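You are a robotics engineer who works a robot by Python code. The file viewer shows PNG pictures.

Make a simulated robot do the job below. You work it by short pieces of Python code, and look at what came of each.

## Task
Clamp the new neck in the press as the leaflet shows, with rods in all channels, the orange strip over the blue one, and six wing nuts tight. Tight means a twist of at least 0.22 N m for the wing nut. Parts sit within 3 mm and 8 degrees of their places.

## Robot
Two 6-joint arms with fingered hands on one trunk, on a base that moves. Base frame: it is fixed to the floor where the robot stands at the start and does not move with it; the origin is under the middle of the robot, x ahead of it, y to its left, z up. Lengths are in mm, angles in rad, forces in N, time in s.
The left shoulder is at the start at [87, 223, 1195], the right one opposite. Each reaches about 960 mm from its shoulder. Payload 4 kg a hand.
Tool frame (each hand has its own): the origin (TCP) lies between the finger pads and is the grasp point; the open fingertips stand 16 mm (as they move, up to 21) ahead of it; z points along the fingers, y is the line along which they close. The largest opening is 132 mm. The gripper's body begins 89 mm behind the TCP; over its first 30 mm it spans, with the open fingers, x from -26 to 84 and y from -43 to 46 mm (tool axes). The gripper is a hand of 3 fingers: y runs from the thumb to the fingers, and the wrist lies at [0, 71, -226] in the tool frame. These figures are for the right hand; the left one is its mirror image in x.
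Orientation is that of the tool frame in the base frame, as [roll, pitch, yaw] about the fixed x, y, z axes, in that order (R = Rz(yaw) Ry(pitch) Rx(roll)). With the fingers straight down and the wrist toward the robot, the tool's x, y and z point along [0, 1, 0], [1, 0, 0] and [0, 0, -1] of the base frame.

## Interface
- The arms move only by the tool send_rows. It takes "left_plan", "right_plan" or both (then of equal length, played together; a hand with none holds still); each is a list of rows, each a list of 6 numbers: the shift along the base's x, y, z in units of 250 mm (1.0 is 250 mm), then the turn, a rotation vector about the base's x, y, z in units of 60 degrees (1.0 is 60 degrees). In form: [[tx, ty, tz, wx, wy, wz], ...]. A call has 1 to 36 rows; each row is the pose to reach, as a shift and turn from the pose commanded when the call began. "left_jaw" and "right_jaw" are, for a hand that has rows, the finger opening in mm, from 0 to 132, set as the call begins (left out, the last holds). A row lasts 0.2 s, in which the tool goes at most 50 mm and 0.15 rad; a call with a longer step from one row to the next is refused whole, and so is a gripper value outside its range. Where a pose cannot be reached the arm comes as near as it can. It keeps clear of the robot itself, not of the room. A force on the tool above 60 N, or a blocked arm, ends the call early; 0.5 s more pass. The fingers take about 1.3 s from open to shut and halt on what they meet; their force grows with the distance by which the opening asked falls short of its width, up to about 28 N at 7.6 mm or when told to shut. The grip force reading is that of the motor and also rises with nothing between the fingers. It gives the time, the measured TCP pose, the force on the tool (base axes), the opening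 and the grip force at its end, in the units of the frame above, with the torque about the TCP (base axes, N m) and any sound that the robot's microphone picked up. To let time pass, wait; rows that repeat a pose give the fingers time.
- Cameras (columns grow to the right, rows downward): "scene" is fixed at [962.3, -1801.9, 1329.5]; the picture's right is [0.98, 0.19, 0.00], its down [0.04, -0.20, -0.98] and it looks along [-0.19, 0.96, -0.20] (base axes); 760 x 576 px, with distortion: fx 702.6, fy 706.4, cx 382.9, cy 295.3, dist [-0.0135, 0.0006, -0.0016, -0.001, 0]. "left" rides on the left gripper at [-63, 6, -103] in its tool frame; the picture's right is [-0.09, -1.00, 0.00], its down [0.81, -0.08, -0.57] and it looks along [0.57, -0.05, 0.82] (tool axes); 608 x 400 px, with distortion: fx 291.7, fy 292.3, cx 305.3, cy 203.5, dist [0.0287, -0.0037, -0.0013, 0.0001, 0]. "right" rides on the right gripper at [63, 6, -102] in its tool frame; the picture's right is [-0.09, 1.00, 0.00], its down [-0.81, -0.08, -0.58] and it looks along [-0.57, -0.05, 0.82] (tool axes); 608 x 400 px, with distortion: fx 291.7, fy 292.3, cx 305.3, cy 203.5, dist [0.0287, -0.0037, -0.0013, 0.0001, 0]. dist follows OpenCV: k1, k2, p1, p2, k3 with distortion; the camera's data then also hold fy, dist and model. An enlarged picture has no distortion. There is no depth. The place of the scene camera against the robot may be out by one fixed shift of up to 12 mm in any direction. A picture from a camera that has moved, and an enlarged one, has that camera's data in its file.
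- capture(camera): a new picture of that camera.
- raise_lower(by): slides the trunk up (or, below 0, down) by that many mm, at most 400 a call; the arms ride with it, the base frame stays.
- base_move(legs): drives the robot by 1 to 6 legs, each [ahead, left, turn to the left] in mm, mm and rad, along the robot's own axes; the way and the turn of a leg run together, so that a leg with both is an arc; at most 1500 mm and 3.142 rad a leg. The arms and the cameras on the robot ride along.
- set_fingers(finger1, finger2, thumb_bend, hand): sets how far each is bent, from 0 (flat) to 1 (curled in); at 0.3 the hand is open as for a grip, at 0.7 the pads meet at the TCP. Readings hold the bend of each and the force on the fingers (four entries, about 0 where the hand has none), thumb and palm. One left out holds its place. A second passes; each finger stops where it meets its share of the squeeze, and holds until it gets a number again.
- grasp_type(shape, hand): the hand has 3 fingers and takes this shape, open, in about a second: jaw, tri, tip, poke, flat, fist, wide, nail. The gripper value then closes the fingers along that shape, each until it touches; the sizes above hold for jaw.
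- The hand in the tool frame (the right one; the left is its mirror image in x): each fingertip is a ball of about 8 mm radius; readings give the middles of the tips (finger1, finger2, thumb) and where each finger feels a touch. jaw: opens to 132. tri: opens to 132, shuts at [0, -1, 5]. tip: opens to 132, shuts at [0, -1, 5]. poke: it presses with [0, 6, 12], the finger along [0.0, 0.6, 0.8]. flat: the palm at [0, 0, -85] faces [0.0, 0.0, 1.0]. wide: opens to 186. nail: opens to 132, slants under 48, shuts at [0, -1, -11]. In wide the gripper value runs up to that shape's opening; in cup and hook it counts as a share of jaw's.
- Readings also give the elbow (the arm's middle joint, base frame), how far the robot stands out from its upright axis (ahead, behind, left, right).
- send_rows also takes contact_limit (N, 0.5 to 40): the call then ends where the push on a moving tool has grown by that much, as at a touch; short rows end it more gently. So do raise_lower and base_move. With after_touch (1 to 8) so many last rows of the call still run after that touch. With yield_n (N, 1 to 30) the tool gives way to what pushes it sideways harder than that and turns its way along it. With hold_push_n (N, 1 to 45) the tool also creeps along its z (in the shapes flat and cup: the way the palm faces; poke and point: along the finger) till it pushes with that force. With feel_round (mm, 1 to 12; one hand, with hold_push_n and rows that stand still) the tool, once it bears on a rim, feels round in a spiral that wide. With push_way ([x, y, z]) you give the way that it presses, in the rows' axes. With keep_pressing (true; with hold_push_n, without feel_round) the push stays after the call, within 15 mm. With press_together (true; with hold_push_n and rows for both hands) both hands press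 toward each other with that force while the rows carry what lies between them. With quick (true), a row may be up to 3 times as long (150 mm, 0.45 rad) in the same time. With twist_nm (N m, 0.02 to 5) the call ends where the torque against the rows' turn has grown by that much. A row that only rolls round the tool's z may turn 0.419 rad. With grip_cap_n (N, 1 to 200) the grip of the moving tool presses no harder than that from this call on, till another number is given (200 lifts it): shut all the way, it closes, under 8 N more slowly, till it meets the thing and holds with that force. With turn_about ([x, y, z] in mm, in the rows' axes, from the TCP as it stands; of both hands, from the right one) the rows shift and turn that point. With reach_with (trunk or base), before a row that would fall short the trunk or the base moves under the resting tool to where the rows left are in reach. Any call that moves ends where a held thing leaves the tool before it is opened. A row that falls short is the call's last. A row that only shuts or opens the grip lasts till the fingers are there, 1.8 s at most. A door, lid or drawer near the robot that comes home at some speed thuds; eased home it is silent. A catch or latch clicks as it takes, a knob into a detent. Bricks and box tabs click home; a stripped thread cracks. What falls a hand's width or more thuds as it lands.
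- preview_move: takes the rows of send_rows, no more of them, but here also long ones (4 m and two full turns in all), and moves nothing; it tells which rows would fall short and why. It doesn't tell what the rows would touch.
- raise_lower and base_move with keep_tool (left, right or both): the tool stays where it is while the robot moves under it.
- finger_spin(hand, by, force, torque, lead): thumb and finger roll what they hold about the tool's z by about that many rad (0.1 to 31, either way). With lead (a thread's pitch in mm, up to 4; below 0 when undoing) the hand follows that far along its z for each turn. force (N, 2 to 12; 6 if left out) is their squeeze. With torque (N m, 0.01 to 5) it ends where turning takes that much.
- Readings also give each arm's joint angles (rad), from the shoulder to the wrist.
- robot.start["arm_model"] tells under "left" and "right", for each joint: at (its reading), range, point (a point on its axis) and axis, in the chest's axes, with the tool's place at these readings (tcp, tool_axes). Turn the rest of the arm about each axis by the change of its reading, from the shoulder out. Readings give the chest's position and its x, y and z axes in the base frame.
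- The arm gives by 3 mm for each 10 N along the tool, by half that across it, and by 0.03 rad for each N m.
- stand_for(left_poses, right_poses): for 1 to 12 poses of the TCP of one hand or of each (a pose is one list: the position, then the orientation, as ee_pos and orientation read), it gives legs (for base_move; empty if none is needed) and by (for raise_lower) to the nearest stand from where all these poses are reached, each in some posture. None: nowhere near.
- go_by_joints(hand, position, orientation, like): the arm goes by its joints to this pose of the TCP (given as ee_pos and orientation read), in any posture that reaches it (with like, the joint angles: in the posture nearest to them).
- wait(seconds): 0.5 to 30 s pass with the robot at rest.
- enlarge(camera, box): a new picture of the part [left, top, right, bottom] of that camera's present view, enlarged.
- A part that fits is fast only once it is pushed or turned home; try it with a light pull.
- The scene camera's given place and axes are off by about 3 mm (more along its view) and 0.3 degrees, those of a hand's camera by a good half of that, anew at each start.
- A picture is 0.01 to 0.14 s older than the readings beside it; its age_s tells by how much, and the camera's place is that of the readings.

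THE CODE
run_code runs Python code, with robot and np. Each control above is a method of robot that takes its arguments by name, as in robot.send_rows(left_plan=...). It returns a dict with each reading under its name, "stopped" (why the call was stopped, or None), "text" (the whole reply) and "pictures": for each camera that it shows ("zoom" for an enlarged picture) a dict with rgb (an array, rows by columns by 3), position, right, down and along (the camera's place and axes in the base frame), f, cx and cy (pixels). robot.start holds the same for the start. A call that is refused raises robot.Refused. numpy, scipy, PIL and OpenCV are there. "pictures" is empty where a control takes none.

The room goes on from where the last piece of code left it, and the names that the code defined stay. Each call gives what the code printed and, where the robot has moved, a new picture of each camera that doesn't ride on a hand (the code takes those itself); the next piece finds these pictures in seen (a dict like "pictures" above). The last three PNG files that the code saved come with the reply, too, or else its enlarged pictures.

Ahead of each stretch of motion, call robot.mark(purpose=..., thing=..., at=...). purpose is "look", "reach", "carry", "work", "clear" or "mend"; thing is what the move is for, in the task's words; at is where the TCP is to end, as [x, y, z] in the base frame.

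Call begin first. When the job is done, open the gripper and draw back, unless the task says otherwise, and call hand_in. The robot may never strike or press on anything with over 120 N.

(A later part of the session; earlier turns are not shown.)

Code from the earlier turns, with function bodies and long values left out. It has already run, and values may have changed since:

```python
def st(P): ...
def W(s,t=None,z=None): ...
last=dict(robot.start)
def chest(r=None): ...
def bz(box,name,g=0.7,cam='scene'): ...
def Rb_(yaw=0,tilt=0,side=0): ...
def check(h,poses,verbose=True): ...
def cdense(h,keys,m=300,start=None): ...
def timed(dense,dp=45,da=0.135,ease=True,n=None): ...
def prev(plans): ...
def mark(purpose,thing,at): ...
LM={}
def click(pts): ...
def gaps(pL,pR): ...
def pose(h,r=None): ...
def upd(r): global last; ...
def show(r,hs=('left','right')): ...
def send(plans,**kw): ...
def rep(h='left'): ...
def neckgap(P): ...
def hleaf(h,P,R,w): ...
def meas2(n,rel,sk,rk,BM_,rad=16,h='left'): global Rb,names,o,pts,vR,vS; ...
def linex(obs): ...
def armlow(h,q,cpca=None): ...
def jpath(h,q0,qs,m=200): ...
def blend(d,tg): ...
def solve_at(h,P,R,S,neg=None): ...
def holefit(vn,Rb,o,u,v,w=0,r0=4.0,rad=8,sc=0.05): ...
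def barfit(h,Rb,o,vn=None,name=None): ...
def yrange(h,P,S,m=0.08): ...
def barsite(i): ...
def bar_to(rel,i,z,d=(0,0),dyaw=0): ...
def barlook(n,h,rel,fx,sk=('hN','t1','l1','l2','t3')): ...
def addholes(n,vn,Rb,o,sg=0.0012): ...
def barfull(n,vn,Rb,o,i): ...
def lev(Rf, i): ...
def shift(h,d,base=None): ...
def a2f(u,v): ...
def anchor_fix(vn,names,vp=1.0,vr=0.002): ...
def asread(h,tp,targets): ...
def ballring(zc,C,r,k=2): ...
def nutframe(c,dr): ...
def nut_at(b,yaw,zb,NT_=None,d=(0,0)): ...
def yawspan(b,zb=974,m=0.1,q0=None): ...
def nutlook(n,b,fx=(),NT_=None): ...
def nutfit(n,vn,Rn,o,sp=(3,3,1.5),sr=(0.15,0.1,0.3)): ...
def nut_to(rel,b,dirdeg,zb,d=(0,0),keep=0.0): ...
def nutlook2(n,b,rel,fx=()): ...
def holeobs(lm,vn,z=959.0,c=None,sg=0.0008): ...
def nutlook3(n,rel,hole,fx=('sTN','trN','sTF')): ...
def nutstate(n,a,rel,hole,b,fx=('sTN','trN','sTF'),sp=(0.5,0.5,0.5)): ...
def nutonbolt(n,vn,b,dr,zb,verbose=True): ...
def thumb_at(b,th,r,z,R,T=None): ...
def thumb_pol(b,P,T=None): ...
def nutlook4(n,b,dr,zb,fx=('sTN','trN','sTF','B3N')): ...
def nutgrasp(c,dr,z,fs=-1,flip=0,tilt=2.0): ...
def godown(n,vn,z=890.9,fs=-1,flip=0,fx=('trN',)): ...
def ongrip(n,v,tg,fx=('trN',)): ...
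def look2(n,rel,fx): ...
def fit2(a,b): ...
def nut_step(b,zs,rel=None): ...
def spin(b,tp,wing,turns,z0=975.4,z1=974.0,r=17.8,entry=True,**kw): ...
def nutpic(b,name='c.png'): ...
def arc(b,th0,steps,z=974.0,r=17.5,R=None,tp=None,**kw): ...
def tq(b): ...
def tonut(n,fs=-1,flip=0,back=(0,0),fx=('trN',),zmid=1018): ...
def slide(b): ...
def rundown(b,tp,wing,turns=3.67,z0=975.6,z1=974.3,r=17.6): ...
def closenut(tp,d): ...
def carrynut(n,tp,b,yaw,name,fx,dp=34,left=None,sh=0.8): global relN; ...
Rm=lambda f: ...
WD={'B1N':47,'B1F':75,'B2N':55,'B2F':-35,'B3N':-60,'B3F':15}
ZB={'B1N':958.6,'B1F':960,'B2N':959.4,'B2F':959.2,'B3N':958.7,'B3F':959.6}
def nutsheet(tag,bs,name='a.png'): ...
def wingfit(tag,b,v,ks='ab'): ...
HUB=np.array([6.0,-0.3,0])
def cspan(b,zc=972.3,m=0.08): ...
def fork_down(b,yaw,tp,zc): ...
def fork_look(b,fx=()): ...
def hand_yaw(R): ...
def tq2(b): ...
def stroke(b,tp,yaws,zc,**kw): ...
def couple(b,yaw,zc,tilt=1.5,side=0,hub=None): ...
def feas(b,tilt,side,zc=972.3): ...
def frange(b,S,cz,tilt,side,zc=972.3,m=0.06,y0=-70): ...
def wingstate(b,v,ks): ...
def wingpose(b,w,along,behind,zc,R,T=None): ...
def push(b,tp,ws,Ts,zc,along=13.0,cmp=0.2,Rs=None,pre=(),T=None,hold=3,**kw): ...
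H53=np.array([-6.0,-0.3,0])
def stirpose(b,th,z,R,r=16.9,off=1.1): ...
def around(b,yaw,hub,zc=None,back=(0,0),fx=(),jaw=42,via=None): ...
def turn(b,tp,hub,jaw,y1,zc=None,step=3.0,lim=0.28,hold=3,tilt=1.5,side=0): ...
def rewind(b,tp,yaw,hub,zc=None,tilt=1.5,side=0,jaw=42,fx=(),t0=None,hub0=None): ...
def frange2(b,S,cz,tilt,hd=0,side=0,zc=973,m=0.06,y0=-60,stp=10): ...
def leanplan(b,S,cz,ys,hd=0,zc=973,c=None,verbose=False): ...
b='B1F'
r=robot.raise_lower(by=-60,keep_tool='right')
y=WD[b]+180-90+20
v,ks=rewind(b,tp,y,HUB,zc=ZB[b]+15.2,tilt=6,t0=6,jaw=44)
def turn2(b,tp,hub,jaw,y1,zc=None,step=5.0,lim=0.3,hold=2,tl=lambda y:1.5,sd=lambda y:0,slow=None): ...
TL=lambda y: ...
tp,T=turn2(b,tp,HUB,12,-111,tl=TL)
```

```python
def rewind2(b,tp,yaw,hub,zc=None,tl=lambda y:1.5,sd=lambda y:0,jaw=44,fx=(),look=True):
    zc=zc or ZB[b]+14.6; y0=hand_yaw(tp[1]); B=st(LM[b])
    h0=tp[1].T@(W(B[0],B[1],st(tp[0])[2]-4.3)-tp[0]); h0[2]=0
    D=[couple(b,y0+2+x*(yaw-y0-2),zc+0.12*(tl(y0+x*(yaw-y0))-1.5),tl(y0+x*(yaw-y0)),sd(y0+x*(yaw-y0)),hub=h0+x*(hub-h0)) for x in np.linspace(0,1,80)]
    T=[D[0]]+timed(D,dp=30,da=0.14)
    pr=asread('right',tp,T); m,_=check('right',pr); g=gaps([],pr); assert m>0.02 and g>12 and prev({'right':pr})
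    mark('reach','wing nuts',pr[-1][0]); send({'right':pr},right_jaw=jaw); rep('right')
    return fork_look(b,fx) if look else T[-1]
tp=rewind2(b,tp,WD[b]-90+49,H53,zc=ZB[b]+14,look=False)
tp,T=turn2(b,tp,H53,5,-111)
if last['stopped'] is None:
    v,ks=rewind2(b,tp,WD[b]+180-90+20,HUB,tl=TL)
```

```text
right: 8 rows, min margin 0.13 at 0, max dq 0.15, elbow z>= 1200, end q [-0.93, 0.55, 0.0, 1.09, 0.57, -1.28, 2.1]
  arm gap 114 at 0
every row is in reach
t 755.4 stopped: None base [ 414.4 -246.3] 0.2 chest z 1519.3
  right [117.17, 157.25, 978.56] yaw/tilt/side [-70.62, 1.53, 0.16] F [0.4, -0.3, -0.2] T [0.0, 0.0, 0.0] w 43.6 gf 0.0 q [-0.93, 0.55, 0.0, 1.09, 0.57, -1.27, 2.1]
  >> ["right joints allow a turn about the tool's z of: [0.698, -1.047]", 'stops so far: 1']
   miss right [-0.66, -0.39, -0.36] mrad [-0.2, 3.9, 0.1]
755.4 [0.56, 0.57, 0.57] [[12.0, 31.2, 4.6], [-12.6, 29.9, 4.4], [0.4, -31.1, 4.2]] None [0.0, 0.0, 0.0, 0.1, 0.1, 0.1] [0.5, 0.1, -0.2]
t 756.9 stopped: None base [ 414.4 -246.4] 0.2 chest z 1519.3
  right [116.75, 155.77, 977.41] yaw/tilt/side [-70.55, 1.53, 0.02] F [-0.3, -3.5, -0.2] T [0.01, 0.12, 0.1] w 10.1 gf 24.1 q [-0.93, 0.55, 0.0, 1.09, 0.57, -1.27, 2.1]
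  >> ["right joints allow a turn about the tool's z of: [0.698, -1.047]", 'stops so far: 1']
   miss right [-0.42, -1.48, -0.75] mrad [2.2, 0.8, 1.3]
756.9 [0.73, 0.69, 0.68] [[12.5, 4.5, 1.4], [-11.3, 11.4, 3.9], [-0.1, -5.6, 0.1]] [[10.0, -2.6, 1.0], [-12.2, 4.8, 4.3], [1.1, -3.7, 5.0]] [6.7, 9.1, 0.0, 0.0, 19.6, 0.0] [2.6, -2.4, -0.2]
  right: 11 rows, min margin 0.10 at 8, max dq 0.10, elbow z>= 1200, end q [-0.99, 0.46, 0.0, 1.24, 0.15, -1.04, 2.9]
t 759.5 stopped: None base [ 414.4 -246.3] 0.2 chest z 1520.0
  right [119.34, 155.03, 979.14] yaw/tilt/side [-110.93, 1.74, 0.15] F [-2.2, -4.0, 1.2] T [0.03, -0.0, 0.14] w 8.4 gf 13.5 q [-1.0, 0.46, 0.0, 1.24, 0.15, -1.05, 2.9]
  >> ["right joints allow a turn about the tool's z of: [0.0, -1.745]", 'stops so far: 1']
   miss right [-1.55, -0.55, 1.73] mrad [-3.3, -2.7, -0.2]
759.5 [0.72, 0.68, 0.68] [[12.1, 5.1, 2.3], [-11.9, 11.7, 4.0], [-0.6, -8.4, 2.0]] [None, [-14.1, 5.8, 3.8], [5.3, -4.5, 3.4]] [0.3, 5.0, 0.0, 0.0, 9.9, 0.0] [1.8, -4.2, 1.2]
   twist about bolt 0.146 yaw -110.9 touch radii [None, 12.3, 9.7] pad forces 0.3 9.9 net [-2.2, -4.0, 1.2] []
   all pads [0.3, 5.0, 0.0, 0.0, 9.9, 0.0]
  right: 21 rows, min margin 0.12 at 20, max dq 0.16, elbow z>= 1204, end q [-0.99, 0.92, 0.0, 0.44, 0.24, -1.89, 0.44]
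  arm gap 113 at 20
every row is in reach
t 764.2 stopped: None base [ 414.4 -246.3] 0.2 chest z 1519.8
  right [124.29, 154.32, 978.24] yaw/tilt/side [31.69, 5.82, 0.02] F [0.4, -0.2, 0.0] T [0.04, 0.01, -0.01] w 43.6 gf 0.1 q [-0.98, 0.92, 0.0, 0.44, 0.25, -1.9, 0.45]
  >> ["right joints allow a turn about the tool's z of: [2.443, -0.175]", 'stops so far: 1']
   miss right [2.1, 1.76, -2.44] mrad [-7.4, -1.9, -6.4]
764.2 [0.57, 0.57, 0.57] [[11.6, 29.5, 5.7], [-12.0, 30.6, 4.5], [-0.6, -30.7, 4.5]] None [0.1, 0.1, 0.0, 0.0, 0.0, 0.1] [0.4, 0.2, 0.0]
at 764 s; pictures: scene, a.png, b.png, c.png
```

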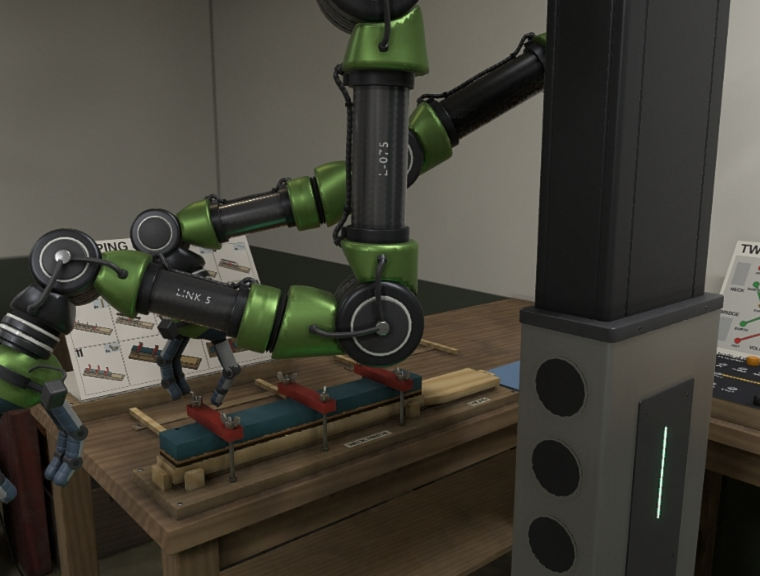

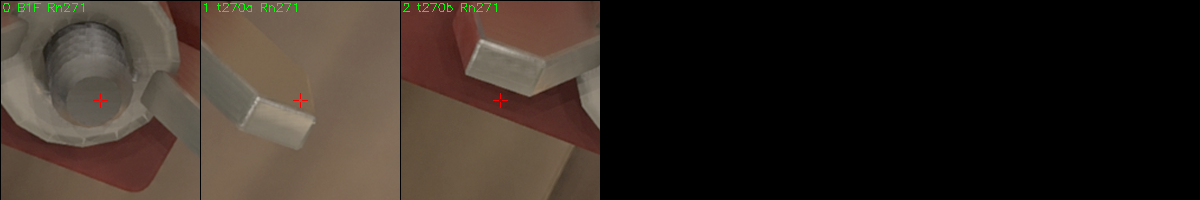

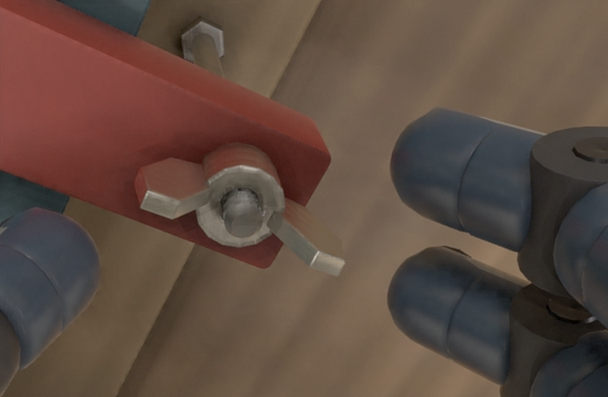

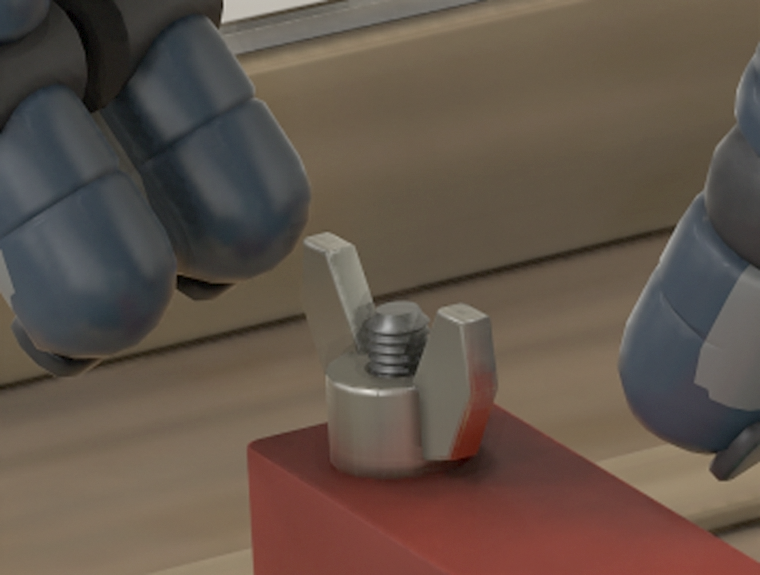

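```python
click([(98,100),(278,123),(505,68)]); tp=wingstate(b,v,ks)
ZB[b]=959.25
tp,T=turn2(b,tp,HUB,12,-111,tl=TL,step=4.2,lim=0.3)
```

```text
B1F wings -87.9 base 959.66 res [0.9, 0.5, 0.1, 0.1, -1.0, -0.5] tcp [124.04, 154.52, 978.74] hub in tool [5.4, 0.4, 0.0]
   finger1 along wing 22.6 behind it 20.0 h 16.4 
   finger2 along wing 35.1 behind it -0.1 h 17.7 
   thumb along wing 23.6 behind it 20.3 h 11.5 twist if alone 0.005
t 765.1 stopped: None base [ 414.4 -246.3] 0.2 chest z 1519.8
  right [124.57, 154.18, 977.02] yaw/tilt/side [31.73, 6.34, -0.14] F [-0.7, -0.8, 1.2] T [-0.04, 0.03, 0.0] w 14.7 gf 5.8 q [-0.98, 0.89, 0.0, 0.48, 0.25, -1.91, 0.45]
  >> ["right joints allow a turn about the tool's z of: [2.443, -0.349]", 'stops so far: 1']
   miss right [-0.07, -0.71, 0.36] mrad [4.2, 5.1, 0.9]
765.1 [0.68, 0.68, 0.67] [[11.3, 12.3, 2.8], [-11.5, 12.1, 3.8], [0.3, -9.6, 1.7]] [None, None, [4.5, -5.7, 7.5]] [0.0, 0.0, 0.0, 0.0, 0.5, 0.0] [0.2, -1.0, 1.2]
  right: 36 rows, min margin 0.08 at 33, max dq 0.09, elbow z>= 1200, end q [-1.01, 0.45, 0.0, 1.25, 0.13, -1.04, 2.92]
t 772.5 stopped: stopped in row 31 (right hand): the torque grew by the amount asked; the commanded pose is now the measured one base [ 414.4 -246.3] 0.2 chest z 1519.8
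  right [119.19, 146.14, 978.92] yaw/tilt/side [-87.51, 1.64, 0.03] F [-2.2, 1.3, -0.8] T [-0.0, 0.05, 0.38] w 10.6 gf 0.1 q [-0.97, 0.48, 0.0, 1.21, 0.42, -1.16, 2.43]
  >> ["right joints allow a turn about the tool's z of: [0.349, -1.396]", 'stops so far: 1', 'stopped in row 31 (right hand): the torque grew by the amount asked; the commanded pose is now the measured one']
   miss right [1.77, 0.66, 1.91] mrad [-2.5, 3.9, 409.3]
772.5 [0.66, 0.66, 0.67] [[12.2, 14.0, 5.0], [-12.1, 14.1, 4.5], [0.5, -15.3, 4.9]] [[5.3, 15.1, 4.1], None, [6.3, -15.3, 2.6]] [12.7, 0.0, 0.0, 0.1, 12.4, 0.0] [-2.4, -0.9, -0.8]
   twist about bolt 0.367 yaw -87.5 touch radii [14.9, None, 15.5] pad forces 12.7 12.4 net [-2.2, 1.3, -0.8] []
   all pads [12.7, 0.0, 0.0, 0.1, 12.4, 0.0]
at 773 s; pictures: scene, b.png, c.png
```

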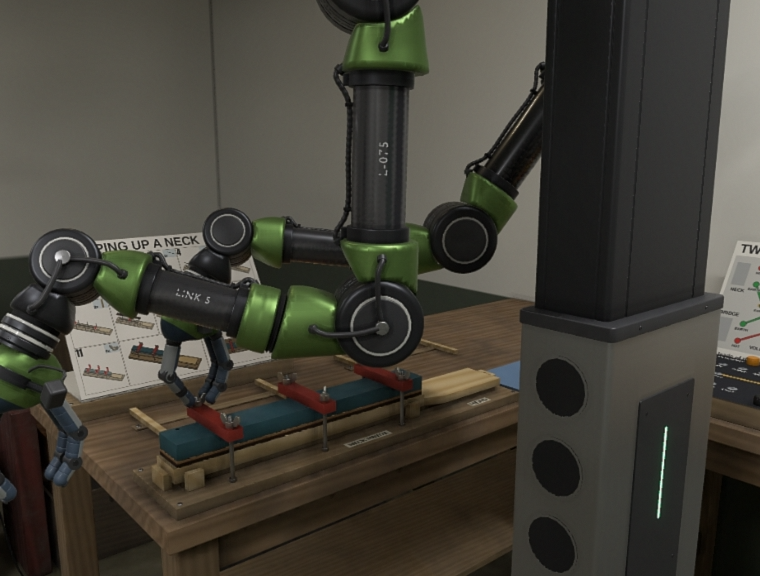

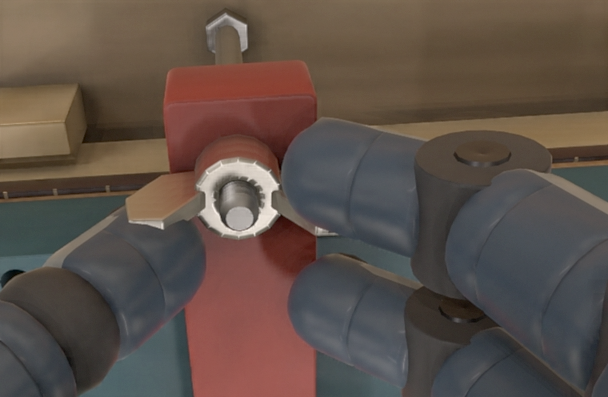

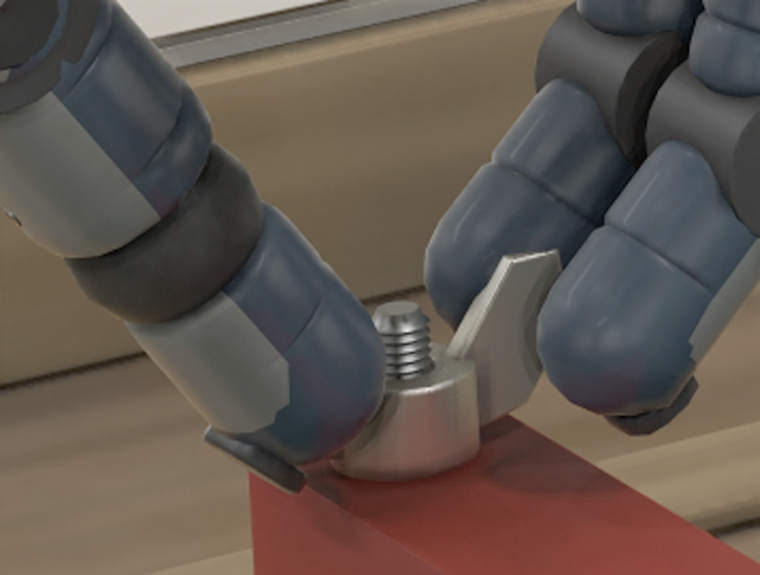

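```python
TQ={'B1F':0.367}
def letgo(b,tp,dy=10,dz=4,jaw=44,hub=None,tl=1.5):
    y0=hand_yaw(tp[1]); z0=st(tp[0])[2]-4.3
    T=[couple(b,y0+dy*x,z0+dz*u,tl,hub=HUB if hub is None else hub) for x,u in ((0.5,0),(0.9,0.3),(1,1))]
    mark('clear','wing nuts',T[-1][0]); send({'right':asread('right',tp,T)},right_jaw=jaw); rep('right'); return T[-1]
tp=letgo(b,tp)
r=robot.raise_lower(by=59); upd(r); show(r); cp,ca=chest()
WD['B1F']=-3.0; ZB['B1F']=958.9
v=nutsheet('u1',['B1N','B1F','B2N','B2F','B3N','B3F'])
```

```text
t 773.6 stopped: None base [ 414.4 -246.3] 0.1 chest z 1519.8
  right [120.81, 145.42, 982.99] yaw/tilt/side [-78.65, 1.92, 0.11] F [-0.3, 0.7, -0.5] T [0.01, 0.01, -0.02] w 44.7 gf 0.1 q [-0.95, 0.5, 0.0, 1.19, 0.5, -1.24, 2.27]
  >> ["right joints allow a turn about the tool's z of: [0.524, -1.396]", 'stops so far: 1']
   miss right [0.59, -0.89, 0.06] mrad [-0.3, -5.1, -20.0]
773.6 [0.56, 0.57, 0.57] [[12.2, 30.9, 4.9], [-12.1, 30.5, 5.5], [0.2, -31.0, 3.4]] None [0.0, 0.0, 0.0, 0.0, 0.0, 0.1] [-0.7, 0.2, -0.5]
t 774.9 stopped: None base [ 414.4 -246.3] 0.2 chest z 1579.3
  left [-144.5, 8.65, 1038.05] yaw/tilt/side [-82.14, 1.74, 0.09] F [-0.2, 0.2, 1.0] T [-0.03, 0.0, 0.0] w 36.3 gf 0.1 q [0.99, -0.12, 0.0, 1.98, -0.43, -1.35, -2.44]
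  right [120.75, 145.72, 1040.13] yaw/tilt/side [-78.64, 1.89, 0.14] F [0.2, -0.2, 0.0] T [-0.01, 0.01, 0.01] w 44.6 gf 0.0 q [-0.95, 0.5, 0.0, 1.18, 0.5, -1.23, 2.27]
  >> ['stops so far: 1']
at 775 s; pictures: scene, a.png
```

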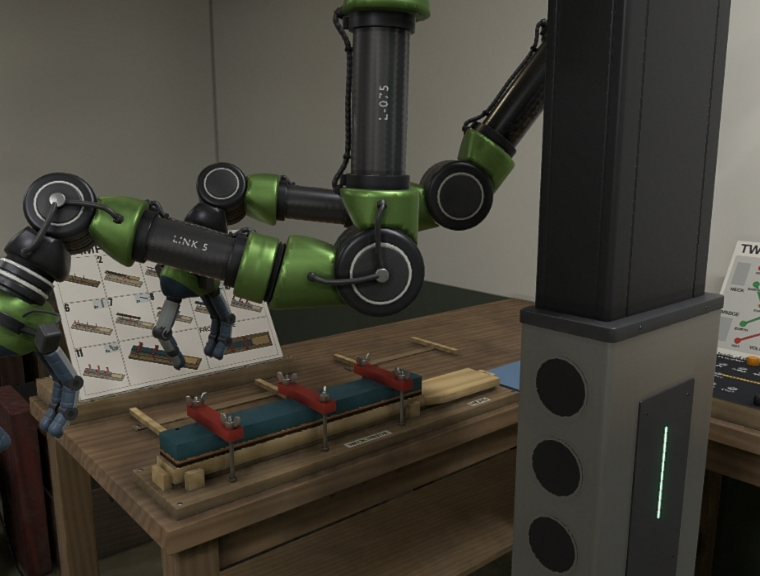

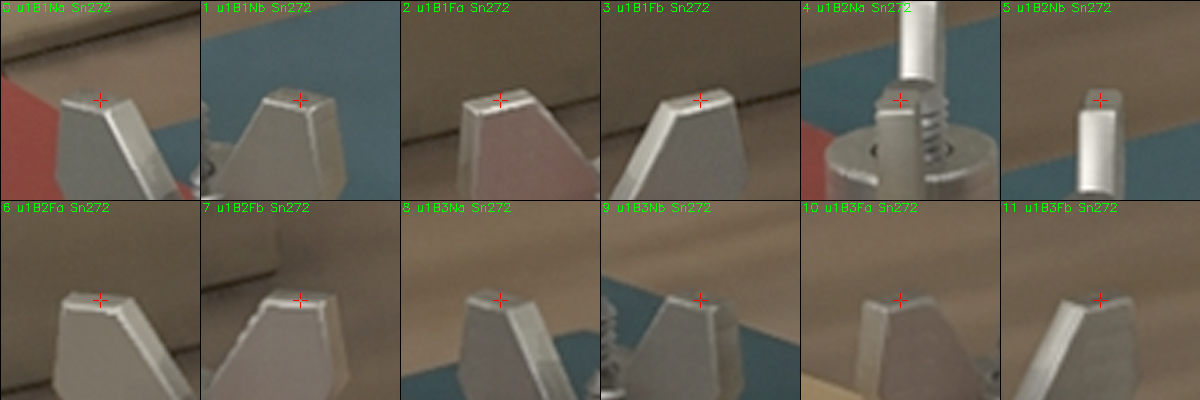

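```python
def goto(b,yaw,hub,tl=1.5,sd=0,zc=None,jaw=44,via=None,fx=()):
    zc=zc or ZB[b]+14.6+0.12*(tl-1.5); tgt=couple(b,yaw,zc,tl,sd,hub=hub); up=couple(b,yaw,zc+22,tl,sd,hub=hub)
    pr=timed(cdense('right',(via or [])+[up,tgt]),dp=30); m,_=check('right',pr); g=gaps([],pr); print([st(x[0]).round().tolist() for x in pr])
    assert g>12 and m>0.03 and prev({'right':pr})
    mark('reach','wing nuts',tgt[0]); send({'right':pr},right_jaw=jaw); rep('right'); return fork_look(b,fx)
b='B1N'
v,ks=goto(b,WD[b]+180-90+19,HUB,tl=3.5,via=[(W(124,70,1025),Rb_(-20,2.5))],fx=('B1F',))
```

```text
right: 18 rows, min margin 0.02 at 15, max dq 0.13, elbow z>= 1268, end q [-1.13, 0.77, 0.0, 0.52, 0.28, -1.87, 0.46]
  arm gap 58 at 15
[[121.0, 138.0, 1039.0], [122.0, 125.0, 1038.0], [122.0, 113.0, 1036.0], [123.0, 102.0, 1034.0], [123.0, 92.0, 1032.0], [124.0, 83.0, 1030.0], [124.0, 76.0, 1028.0], [124.0, 71.0, 1026.0], [124.0, 68.0, 1024.0], [124.0, 65.0, 1022.0], [124.0, 62.0, 1020.0], [124.0, 60.0, 1019.0], [124.0, 58.0, 1017.0], [124.0, 56.0, 1015.0], [124.0, 54.0, 1012.0], [124.0, 52.0, 1005.0], [124.0, 52.0, 986.0], [124.0, 52.0, 977.0]]
Traceback (most recent call last):
  File "code506", line 7, in <module>
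    v,ks=goto(b,WD[b]+180-90+19,HUB,tl=3.5,via=[(W(124,70,1025),Rb_(-20,2.5))],fx=('B1F',))
         ~~~~^^^^^^^^^^^^^^^^^^^^^^^^^^^^^^^^^^^^^^^^^^^^^^^^^^^^^^^^^^^^^^^^^^^^^^^^^^^^^^
  File "code506", line 4, in goto
    assert g>12 and m>0.03 and prev({'right':pr})
           ^^^^^^^^^^^^^^^^^^^^^^^^^^^^^^^^^^^^^^
AssertionError
at 775 s; pictures: none, as the robot has not moved
```

```python
def goto(b,yaw,hub,tl=1.5,sd=0,zc=None,jaw=44,via=None,fx=(),dyup=0):
    zc=zc or ZB[b]+14.6+0.12*(tl-1.5); tgt=couple(b,yaw,zc,tl,sd,hub=hub); up=couple(b,yaw+dyup,zc+22,tl,sd,hub=hub)
    pr=timed(cdense('right',(via or [])+[up,tgt]),dp=30); m,_=check('right',pr); g=gaps([],pr); print([st(x[0]).round().tolist() for x in pr])
    assert g>12 and m>0.03 and prev({'right':pr})
    mark('reach','wing nuts',tgt[0]); send({'right':pr},right_jaw=jaw); rep('right'); return fork_look(b,fx)
v,ks=goto(b,WD[b]+180-90+19,HUB,tl=3.5,via=[(W(123,75,1022),Rb_(-35,2.5))],fx=('B1F',),dyup=-35)
```

```text
right: 17 rows, min margin 0.12 at 14, max dq 0.14, elbow z>= 1266, end q [-1.13, 0.77, 0.0, 0.52, 0.28, -1.87, 0.46]
  arm gap 60 at 16
[[121.0, 136.0, 1039.0], [121.0, 122.0, 1036.0], [122.0, 108.0, 1033.0], [122.0, 96.0, 1030.0], [123.0, 85.0, 1026.0], [123.0, 77.0, 1023.0], [123.0, 69.0, 1019.0], [124.0, 62.0, 1015.0], [124.0, 56.0, 1010.0], [125.0, 51.0, 1005.0], [125.0, 49.0, 1001.0], [125.0, 48.0, 996.0], [125.0, 49.0, 991.0], [125.0, 49.0, 987.0], [124.0, 50.0, 982.0], [124.0, 51.0, 979.0], [124.0, 52.0, 977.0]]
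every row is in reach
t 778.7 stopped: None base [ 414.4 -246.3] 0.2 chest z 1579.2
  right [126.59, 51.94, 979.14] yaw/tilt/side [38.85, 2.97, -0.09] F [-0.9, -0.0, 0.1] T [-0.01, 0.01, -0.03] w 44.6 gf 0.0 q [-1.12, 0.77, 0.0, 0.53, 0.28, -1.88, 0.45]
  >> ["right joints allow a turn about the tool's z of: [2.443, -1.222]", 'stops so far: 1']
   miss right [2.69, 0.22, 2.0] mrad [-8.3, -4.6, 2.8]
778.7 [0.56, 0.57, 0.57] [[12.2, 30.9, 4.9], [-12.1, 30.5, 5.5], [0.2, -31.0, 3.4]] None [0.1, 0.0, 0.1, 0.0, 0.1, 0.0] [-0.5, -0.7, 0.1]
at 779 s; pictures: scene, a.png, b.png, c.png
```

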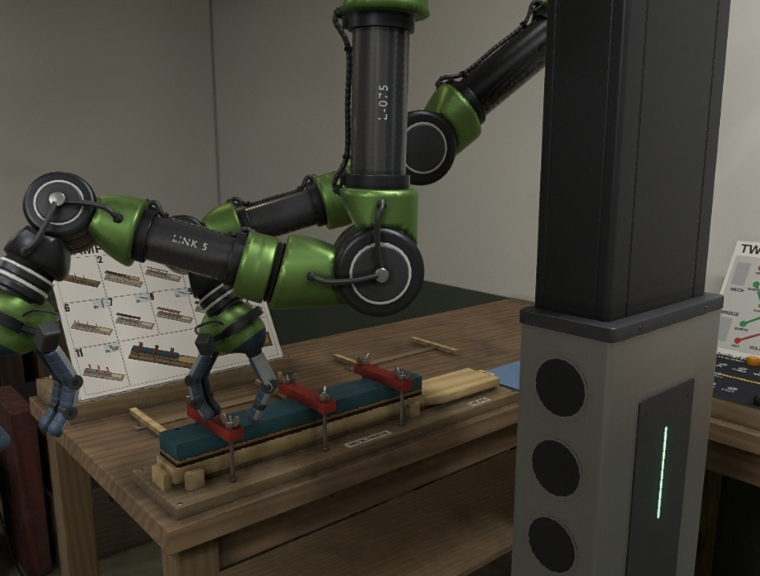

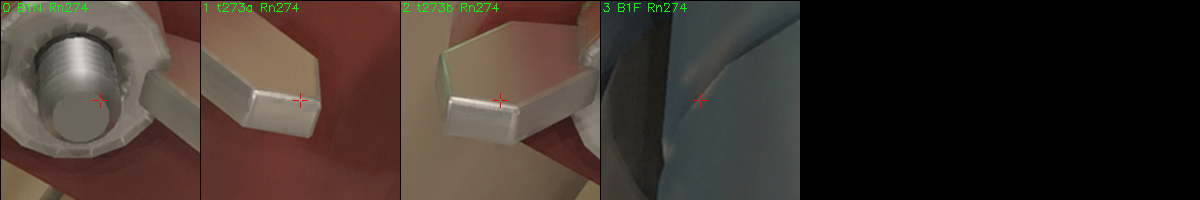

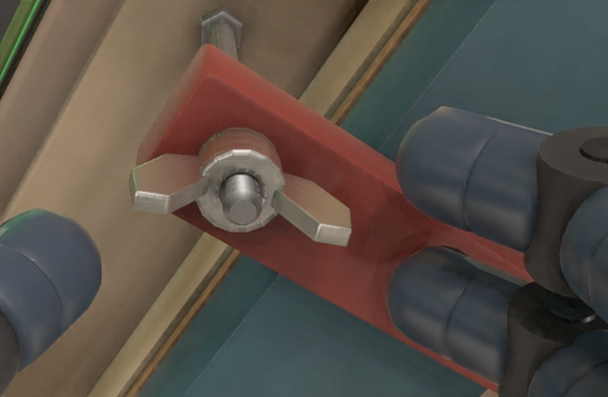

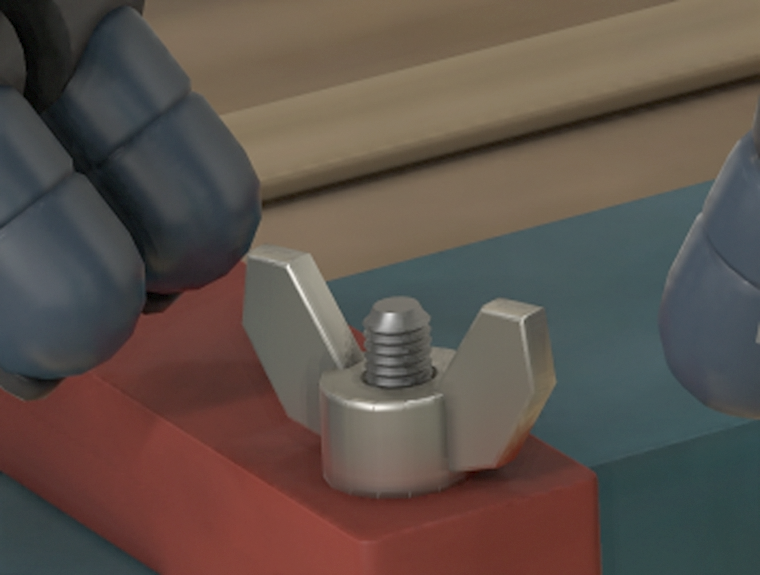

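```python
click([(81,119),(283,113),(480,119)]); tp=wingstate(b,v,ks)
tp,T=turn2(b,tp,HUB,12,-62,tl=lambda y: float(np.interp(y,[10,39],[1.5,3.3])),step=3.0,lim=0.3)
```

```text
B1N wings -69.2 base 957.92 res [-0.2, 0.2, 0.2, 0.3, 0.1, -0.6] tcp [125.07, 52.53, 978.45] hub in tool [7.4, 0.1, 0.0]
   finger1 along wing 28.0 behind it 14.2 h 17.3 
   finger2 along wing 35.2 behind it -9.0 h 16.6 
   thumb along wing 27.1 behind it 16.4 h 15.5 twist if alone -0.018
t 779.6 stopped: None base [ 414.4 -246.3] 0.2 chest z 1579.2
  right [124.67, 51.39, 975.58] yaw/tilt/side [38.87, 3.5, 0.22] F [0.1, -0.6, 0.5] T [-0.02, 0.01, -0.03] w 14.6 gf 11.0 q [-1.13, 0.78, 0.0, 0.51, 0.27, -1.87, 0.46]
  >> ["right joints allow a turn about the tool's z of: [2.443, -1.222]", 'stops so far: 1']
   miss right [-0.74, 0.24, -1.0] mrad [5.5, 0.6, 0.2]
779.6 [0.65, 0.67, 0.66] [[11.7, 17.0, 5.0], [-12.1, 12.6, 4.5], [0.7, -14.9, 3.9]] [None, None, [8.2, -11.9, 4.1]] [0.1, 0.1, 0.0, 0.0, 0.5, 0.0] [0.5, -0.3, 0.5]
  right: 36 rows, min margin 0.15 at 0, max dq 0.05, elbow z>= 1246, end q [-1.09, 0.38, 0.0, 1.18, 0.58, -1.2, 2.06]
t 781.6 stopped: stopped in row 7 (right hand): the torque grew by the amount asked; the commanded pose is now the measured one base [ 414.4 -246.3] 0.2 chest z 1579.2
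  right [124.47, 49.25, 975.82] yaw/tilt/side [23.26, 2.28, 0.33] F [1.8, -1.0, -0.5] T [0.06, 0.01, 0.26] w 13.4 gf 0.0 q [-1.11, 0.74, 0.0, 0.58, 0.42, -1.83, 0.71]
  >> ["right joints allow a turn about the tool's z of: [2.269, -0.349]", 'stops so far: 1', 'stopped in row 7 (right hand): the torque grew by the amount asked; the commanded pose is now the measured one']
   miss right [1.46, 6.88, 0.24] mrad [9.7, -5.6, 1488.1]
781.6 [0.66, 0.67, 0.66] [[12.6, 15.5, 5.0], [-11.6, 13.5, 5.4], [0.1, -16.7, 5.0]] [[6.7, 15.9, 3.1], None, [6.7, -15.7, 5.1]] [7.0, 0.0, 0.0, 0.0, 8.5, 0.0] [1.9, 0.8, -0.5]
   twist about bolt 0.252 yaw 23.3 touch radii [15.2, None, 16.4] pad forces 7.0 8.5 net [1.8, -1.0, -0.5] []
   all pads [7.0, 0.0, 0.0, 0.0, 8.5, 0.0]
at 782 s; pictures: scene, b.png, c.png
```

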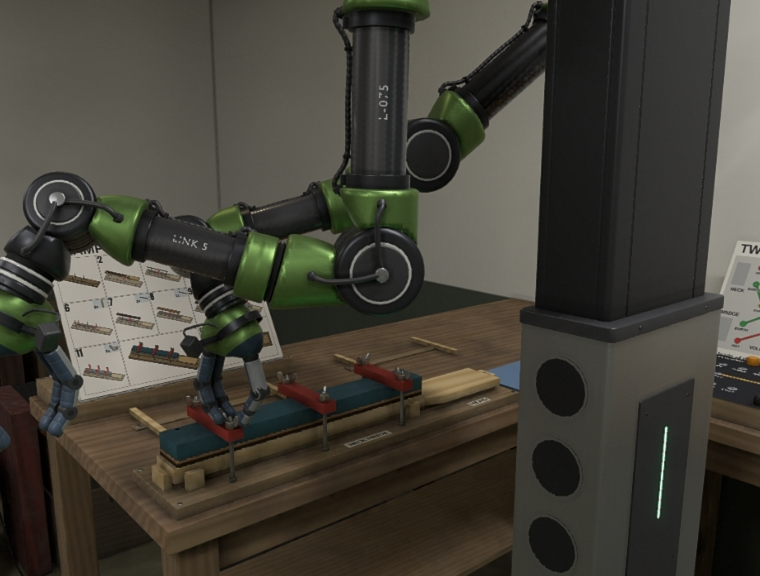

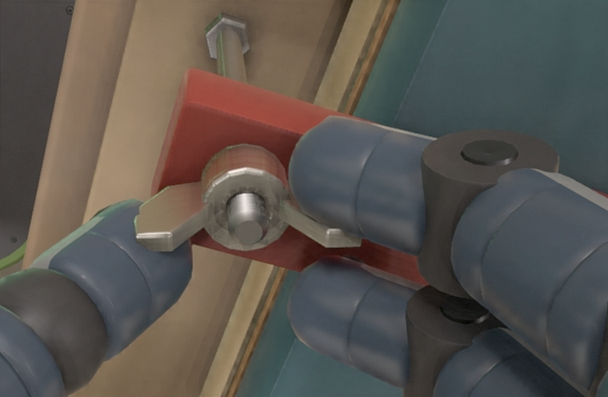

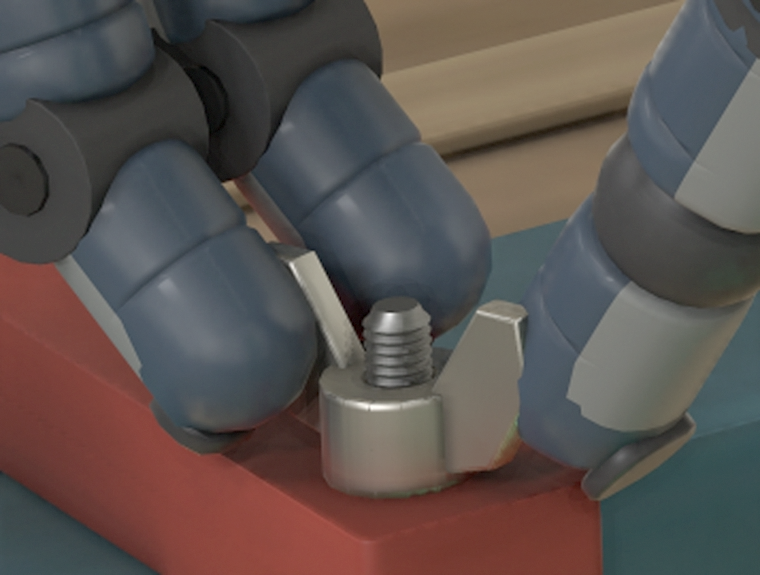

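```python
tp,T=turn2(b,tp,HUB,None,-45,tl=lambda y: float(np.interp(y,[10,39],[1.5,3.3])),step=2.5,lim=0.12)
```

```text
right: 30 rows, min margin 0.19 at 0, max dq 0.04, elbow z>= 1256, end q [-1.08, 0.43, 0.0, 1.1, 0.66, -1.36, 1.78]
t 782.6 stopped: stopped in row 3 (right hand): the torque grew by the amount asked; the commanded pose is now the measured one base [ 414.4 -246.3] 0.2 chest z 1579.2
  right [125.73, 48.42, 975.88] yaw/tilt/side [21.34, 2.44, 0.48] F [0.5, -0.4, -1.3] T [0.05, 0.03, 0.22] w 12.6 gf 0.0 q [-1.1, 0.73, 0.0, 0.6, 0.43, -1.83, 0.74]
  >> ["right joints allow a turn about the tool's z of: [2.094, -0.349]", 'stops so far: 1', 'stopped in row 3 (right hand): the torque grew by the amount asked; the commanded pose is now the measured one']
   miss right [2.35, 5.77, 0.06] mrad [17.3, -6.4, 1157.7]
782.6 [0.65, 0.67, 0.66] [[11.8, 15.5, 5.8], [-11.6, 13.5, 5.4], [-0.2, -14.7, 3.6]] [[5.4, 16.4, 4.5], None, [6.0, -14.7, 2.8]] [6.5, 0.1, 0.1, 0.0, 6.8, 0.0] [0.6, 0.1, -1.3]
   twist about bolt 0.217 yaw 21.3 touch radii [14.7, None, 16.5] pad forces 6.5 6.8 net [0.5, -0.4, -1.3] []
   all pads [6.5, 0.1, 0.1, 0.0, 6.8, 0.0]
at 783 s; pictures: scene, b.png, c.png
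```

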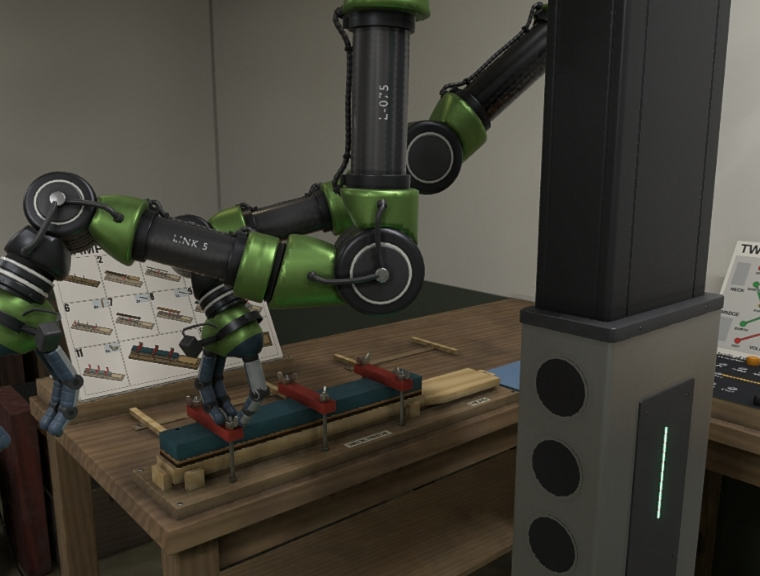

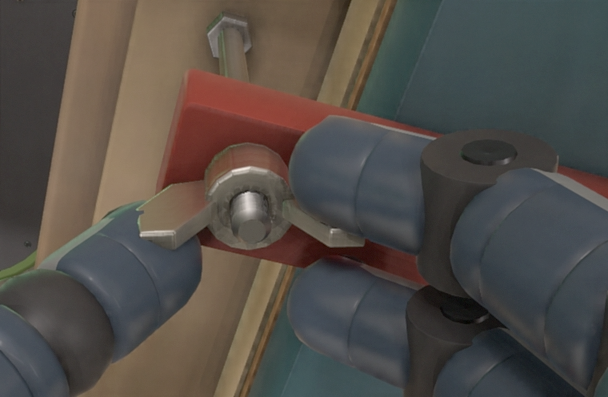

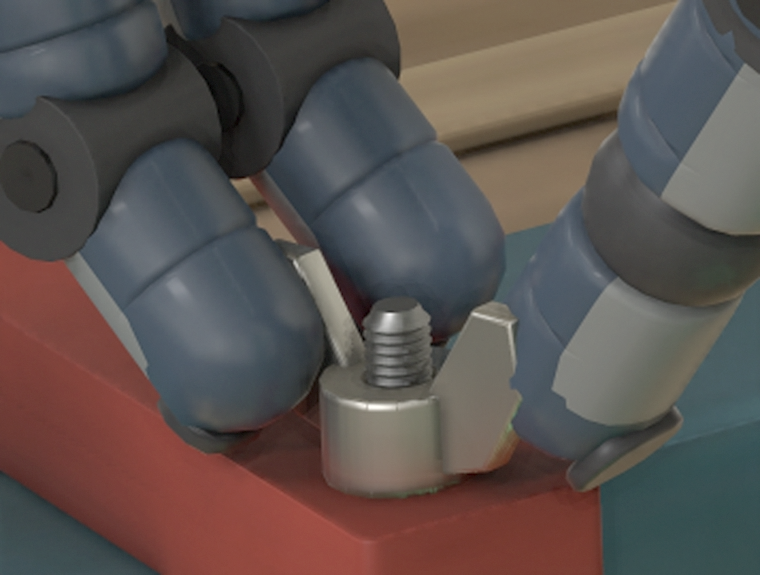

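```python
tp,T=turn2(b,tp,HUB,None,-5,tl=lambda y: float(np.interp(y,[10,39],[1.5,3.3])),step=2.0,lim=0.28)
```

```text
right: 16 rows, min margin 0.18 at 0, max dq 0.03, elbow z>= 1292, end q [-1.08, 0.6, 0.0, 0.82, 0.61, -1.7, 1.16]
t 785.5 stopped: stopped in row 8 (right hand): the torque grew by the amount asked; the commanded pose is now the measured one base [ 414.4 -246.3] 0.2 chest z 1578.8
  right [126.38, 48.56, 975.79] yaw/tilt/side [11.24, 1.98, 0.56] F [-1.4, 1.0, -0.2] T [-0.01, -0.02, 0.45] w 12.5 gf 0.0 q [-1.09, 0.68, 0.0, 0.68, 0.51, -1.79, 0.9]
  >> ["right joints allow a turn about the tool's z of: [1.92, -0.524]", 'stops so far: 1', 'stopped in row 8 (right hand): the torque grew by the amount asked; the commanded pose is now the measured one']
   miss right [0.2, 2.79, -0.09] mrad [4.3, -1.2, 283.3]
785.5 [0.66, 0.67, 0.66] [[12.3, 12.7, 5.1], [-11.6, 13.5, 5.4], [-0.2, -14.7, 3.6]] [[7.2, 15.4, 4.3], None, [5.7, -15.0, 2.2]] [16.1, 0.0, 0.1, 0.1, 14.9, 0.0] [-1.7, -0.5, -0.2]
   twist about bolt 0.458 yaw 11.2 touch radii [14.8, None, 15.8] pad forces 16.1 14.9 net [-1.4, 1.0, -0.2] []
   all pads [16.1, 0.0, 0.1, 0.1, 14.9, 0.0]
at 786 s; pictures: scene, b.png, c.png
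```

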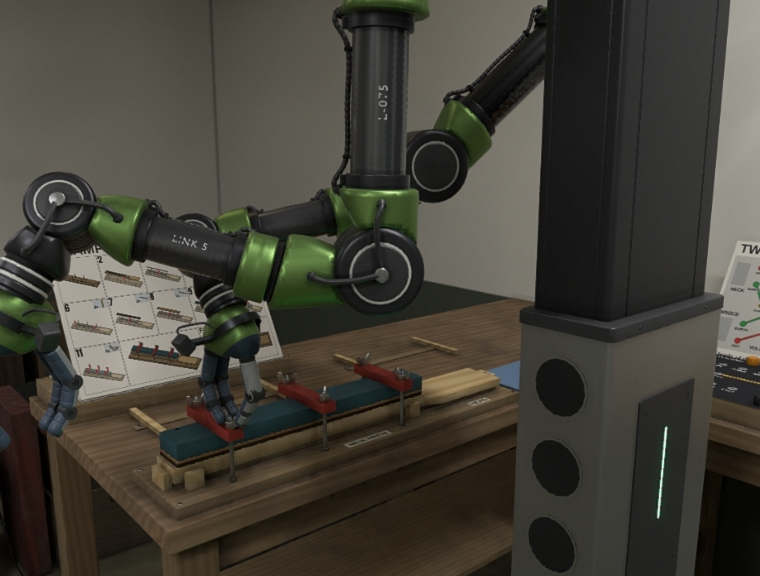

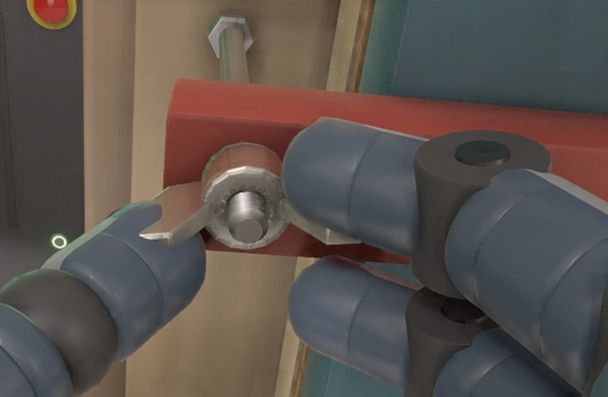

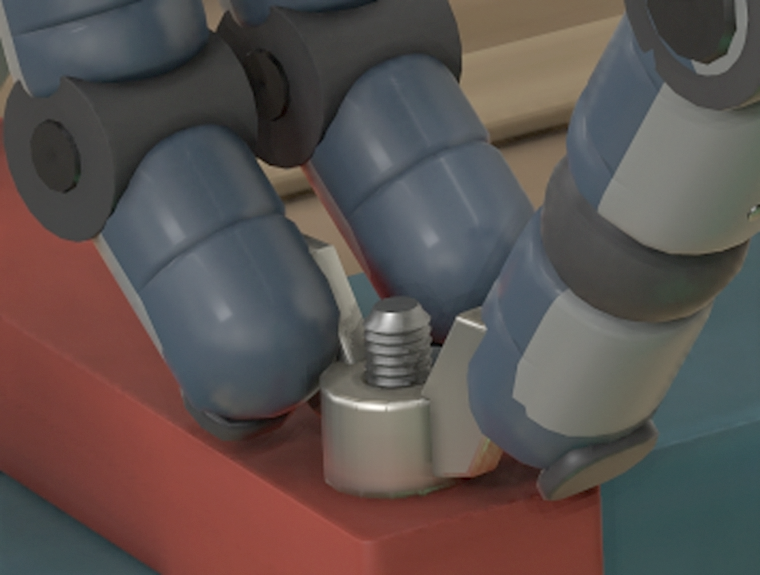

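```python
r=robot.wait(seconds=1.0); upd(r); T=tq2(b); TQ[b]=T
tp=letgo(b,tp,dz=3,tl=2.5)
WD[b]=91.0
v,ks=fork_look(b)
```

```text
twist about bolt 0.472 yaw 11.2 touch radii [14.6, None, 15.8] pad forces 16.7 15.3 net [-1.8, 1.5, -1.0] []
t 787.6 stopped: None base [ 414.4 -246.3] 0.1 chest z 1578.8
  right [126.27, 47.93, 977.43] yaw/tilt/side [20.52, 2.9, 0.53] F [0.4, 0.7, -0.1] T [-0.06, 0.01, 0.02] w 45.3 gf 0.0 q [-1.11, 0.7, 0.0, 0.65, 0.44, -1.84, 0.76]
  >> ["right joints allow a turn about the tool's z of: [2.094, -0.524]", 'stops so far: 1']
   miss right [0.21, -1.52, -1.36] mrad [-0.5, 0.1, -11.4]
787.6 [0.56, 0.57, 0.56] [[12.1, 30.9, 5.4], [-12.3, 30.5, 5.2], [-0.7, -32.1, 4.0]] None [0.0, 0.0, 0.0, 0.0, 0.1, 0.1] [-0.3, 0.8, -0.1]
at 788 s; pictures: scene, a.png, b.png, c.png
```

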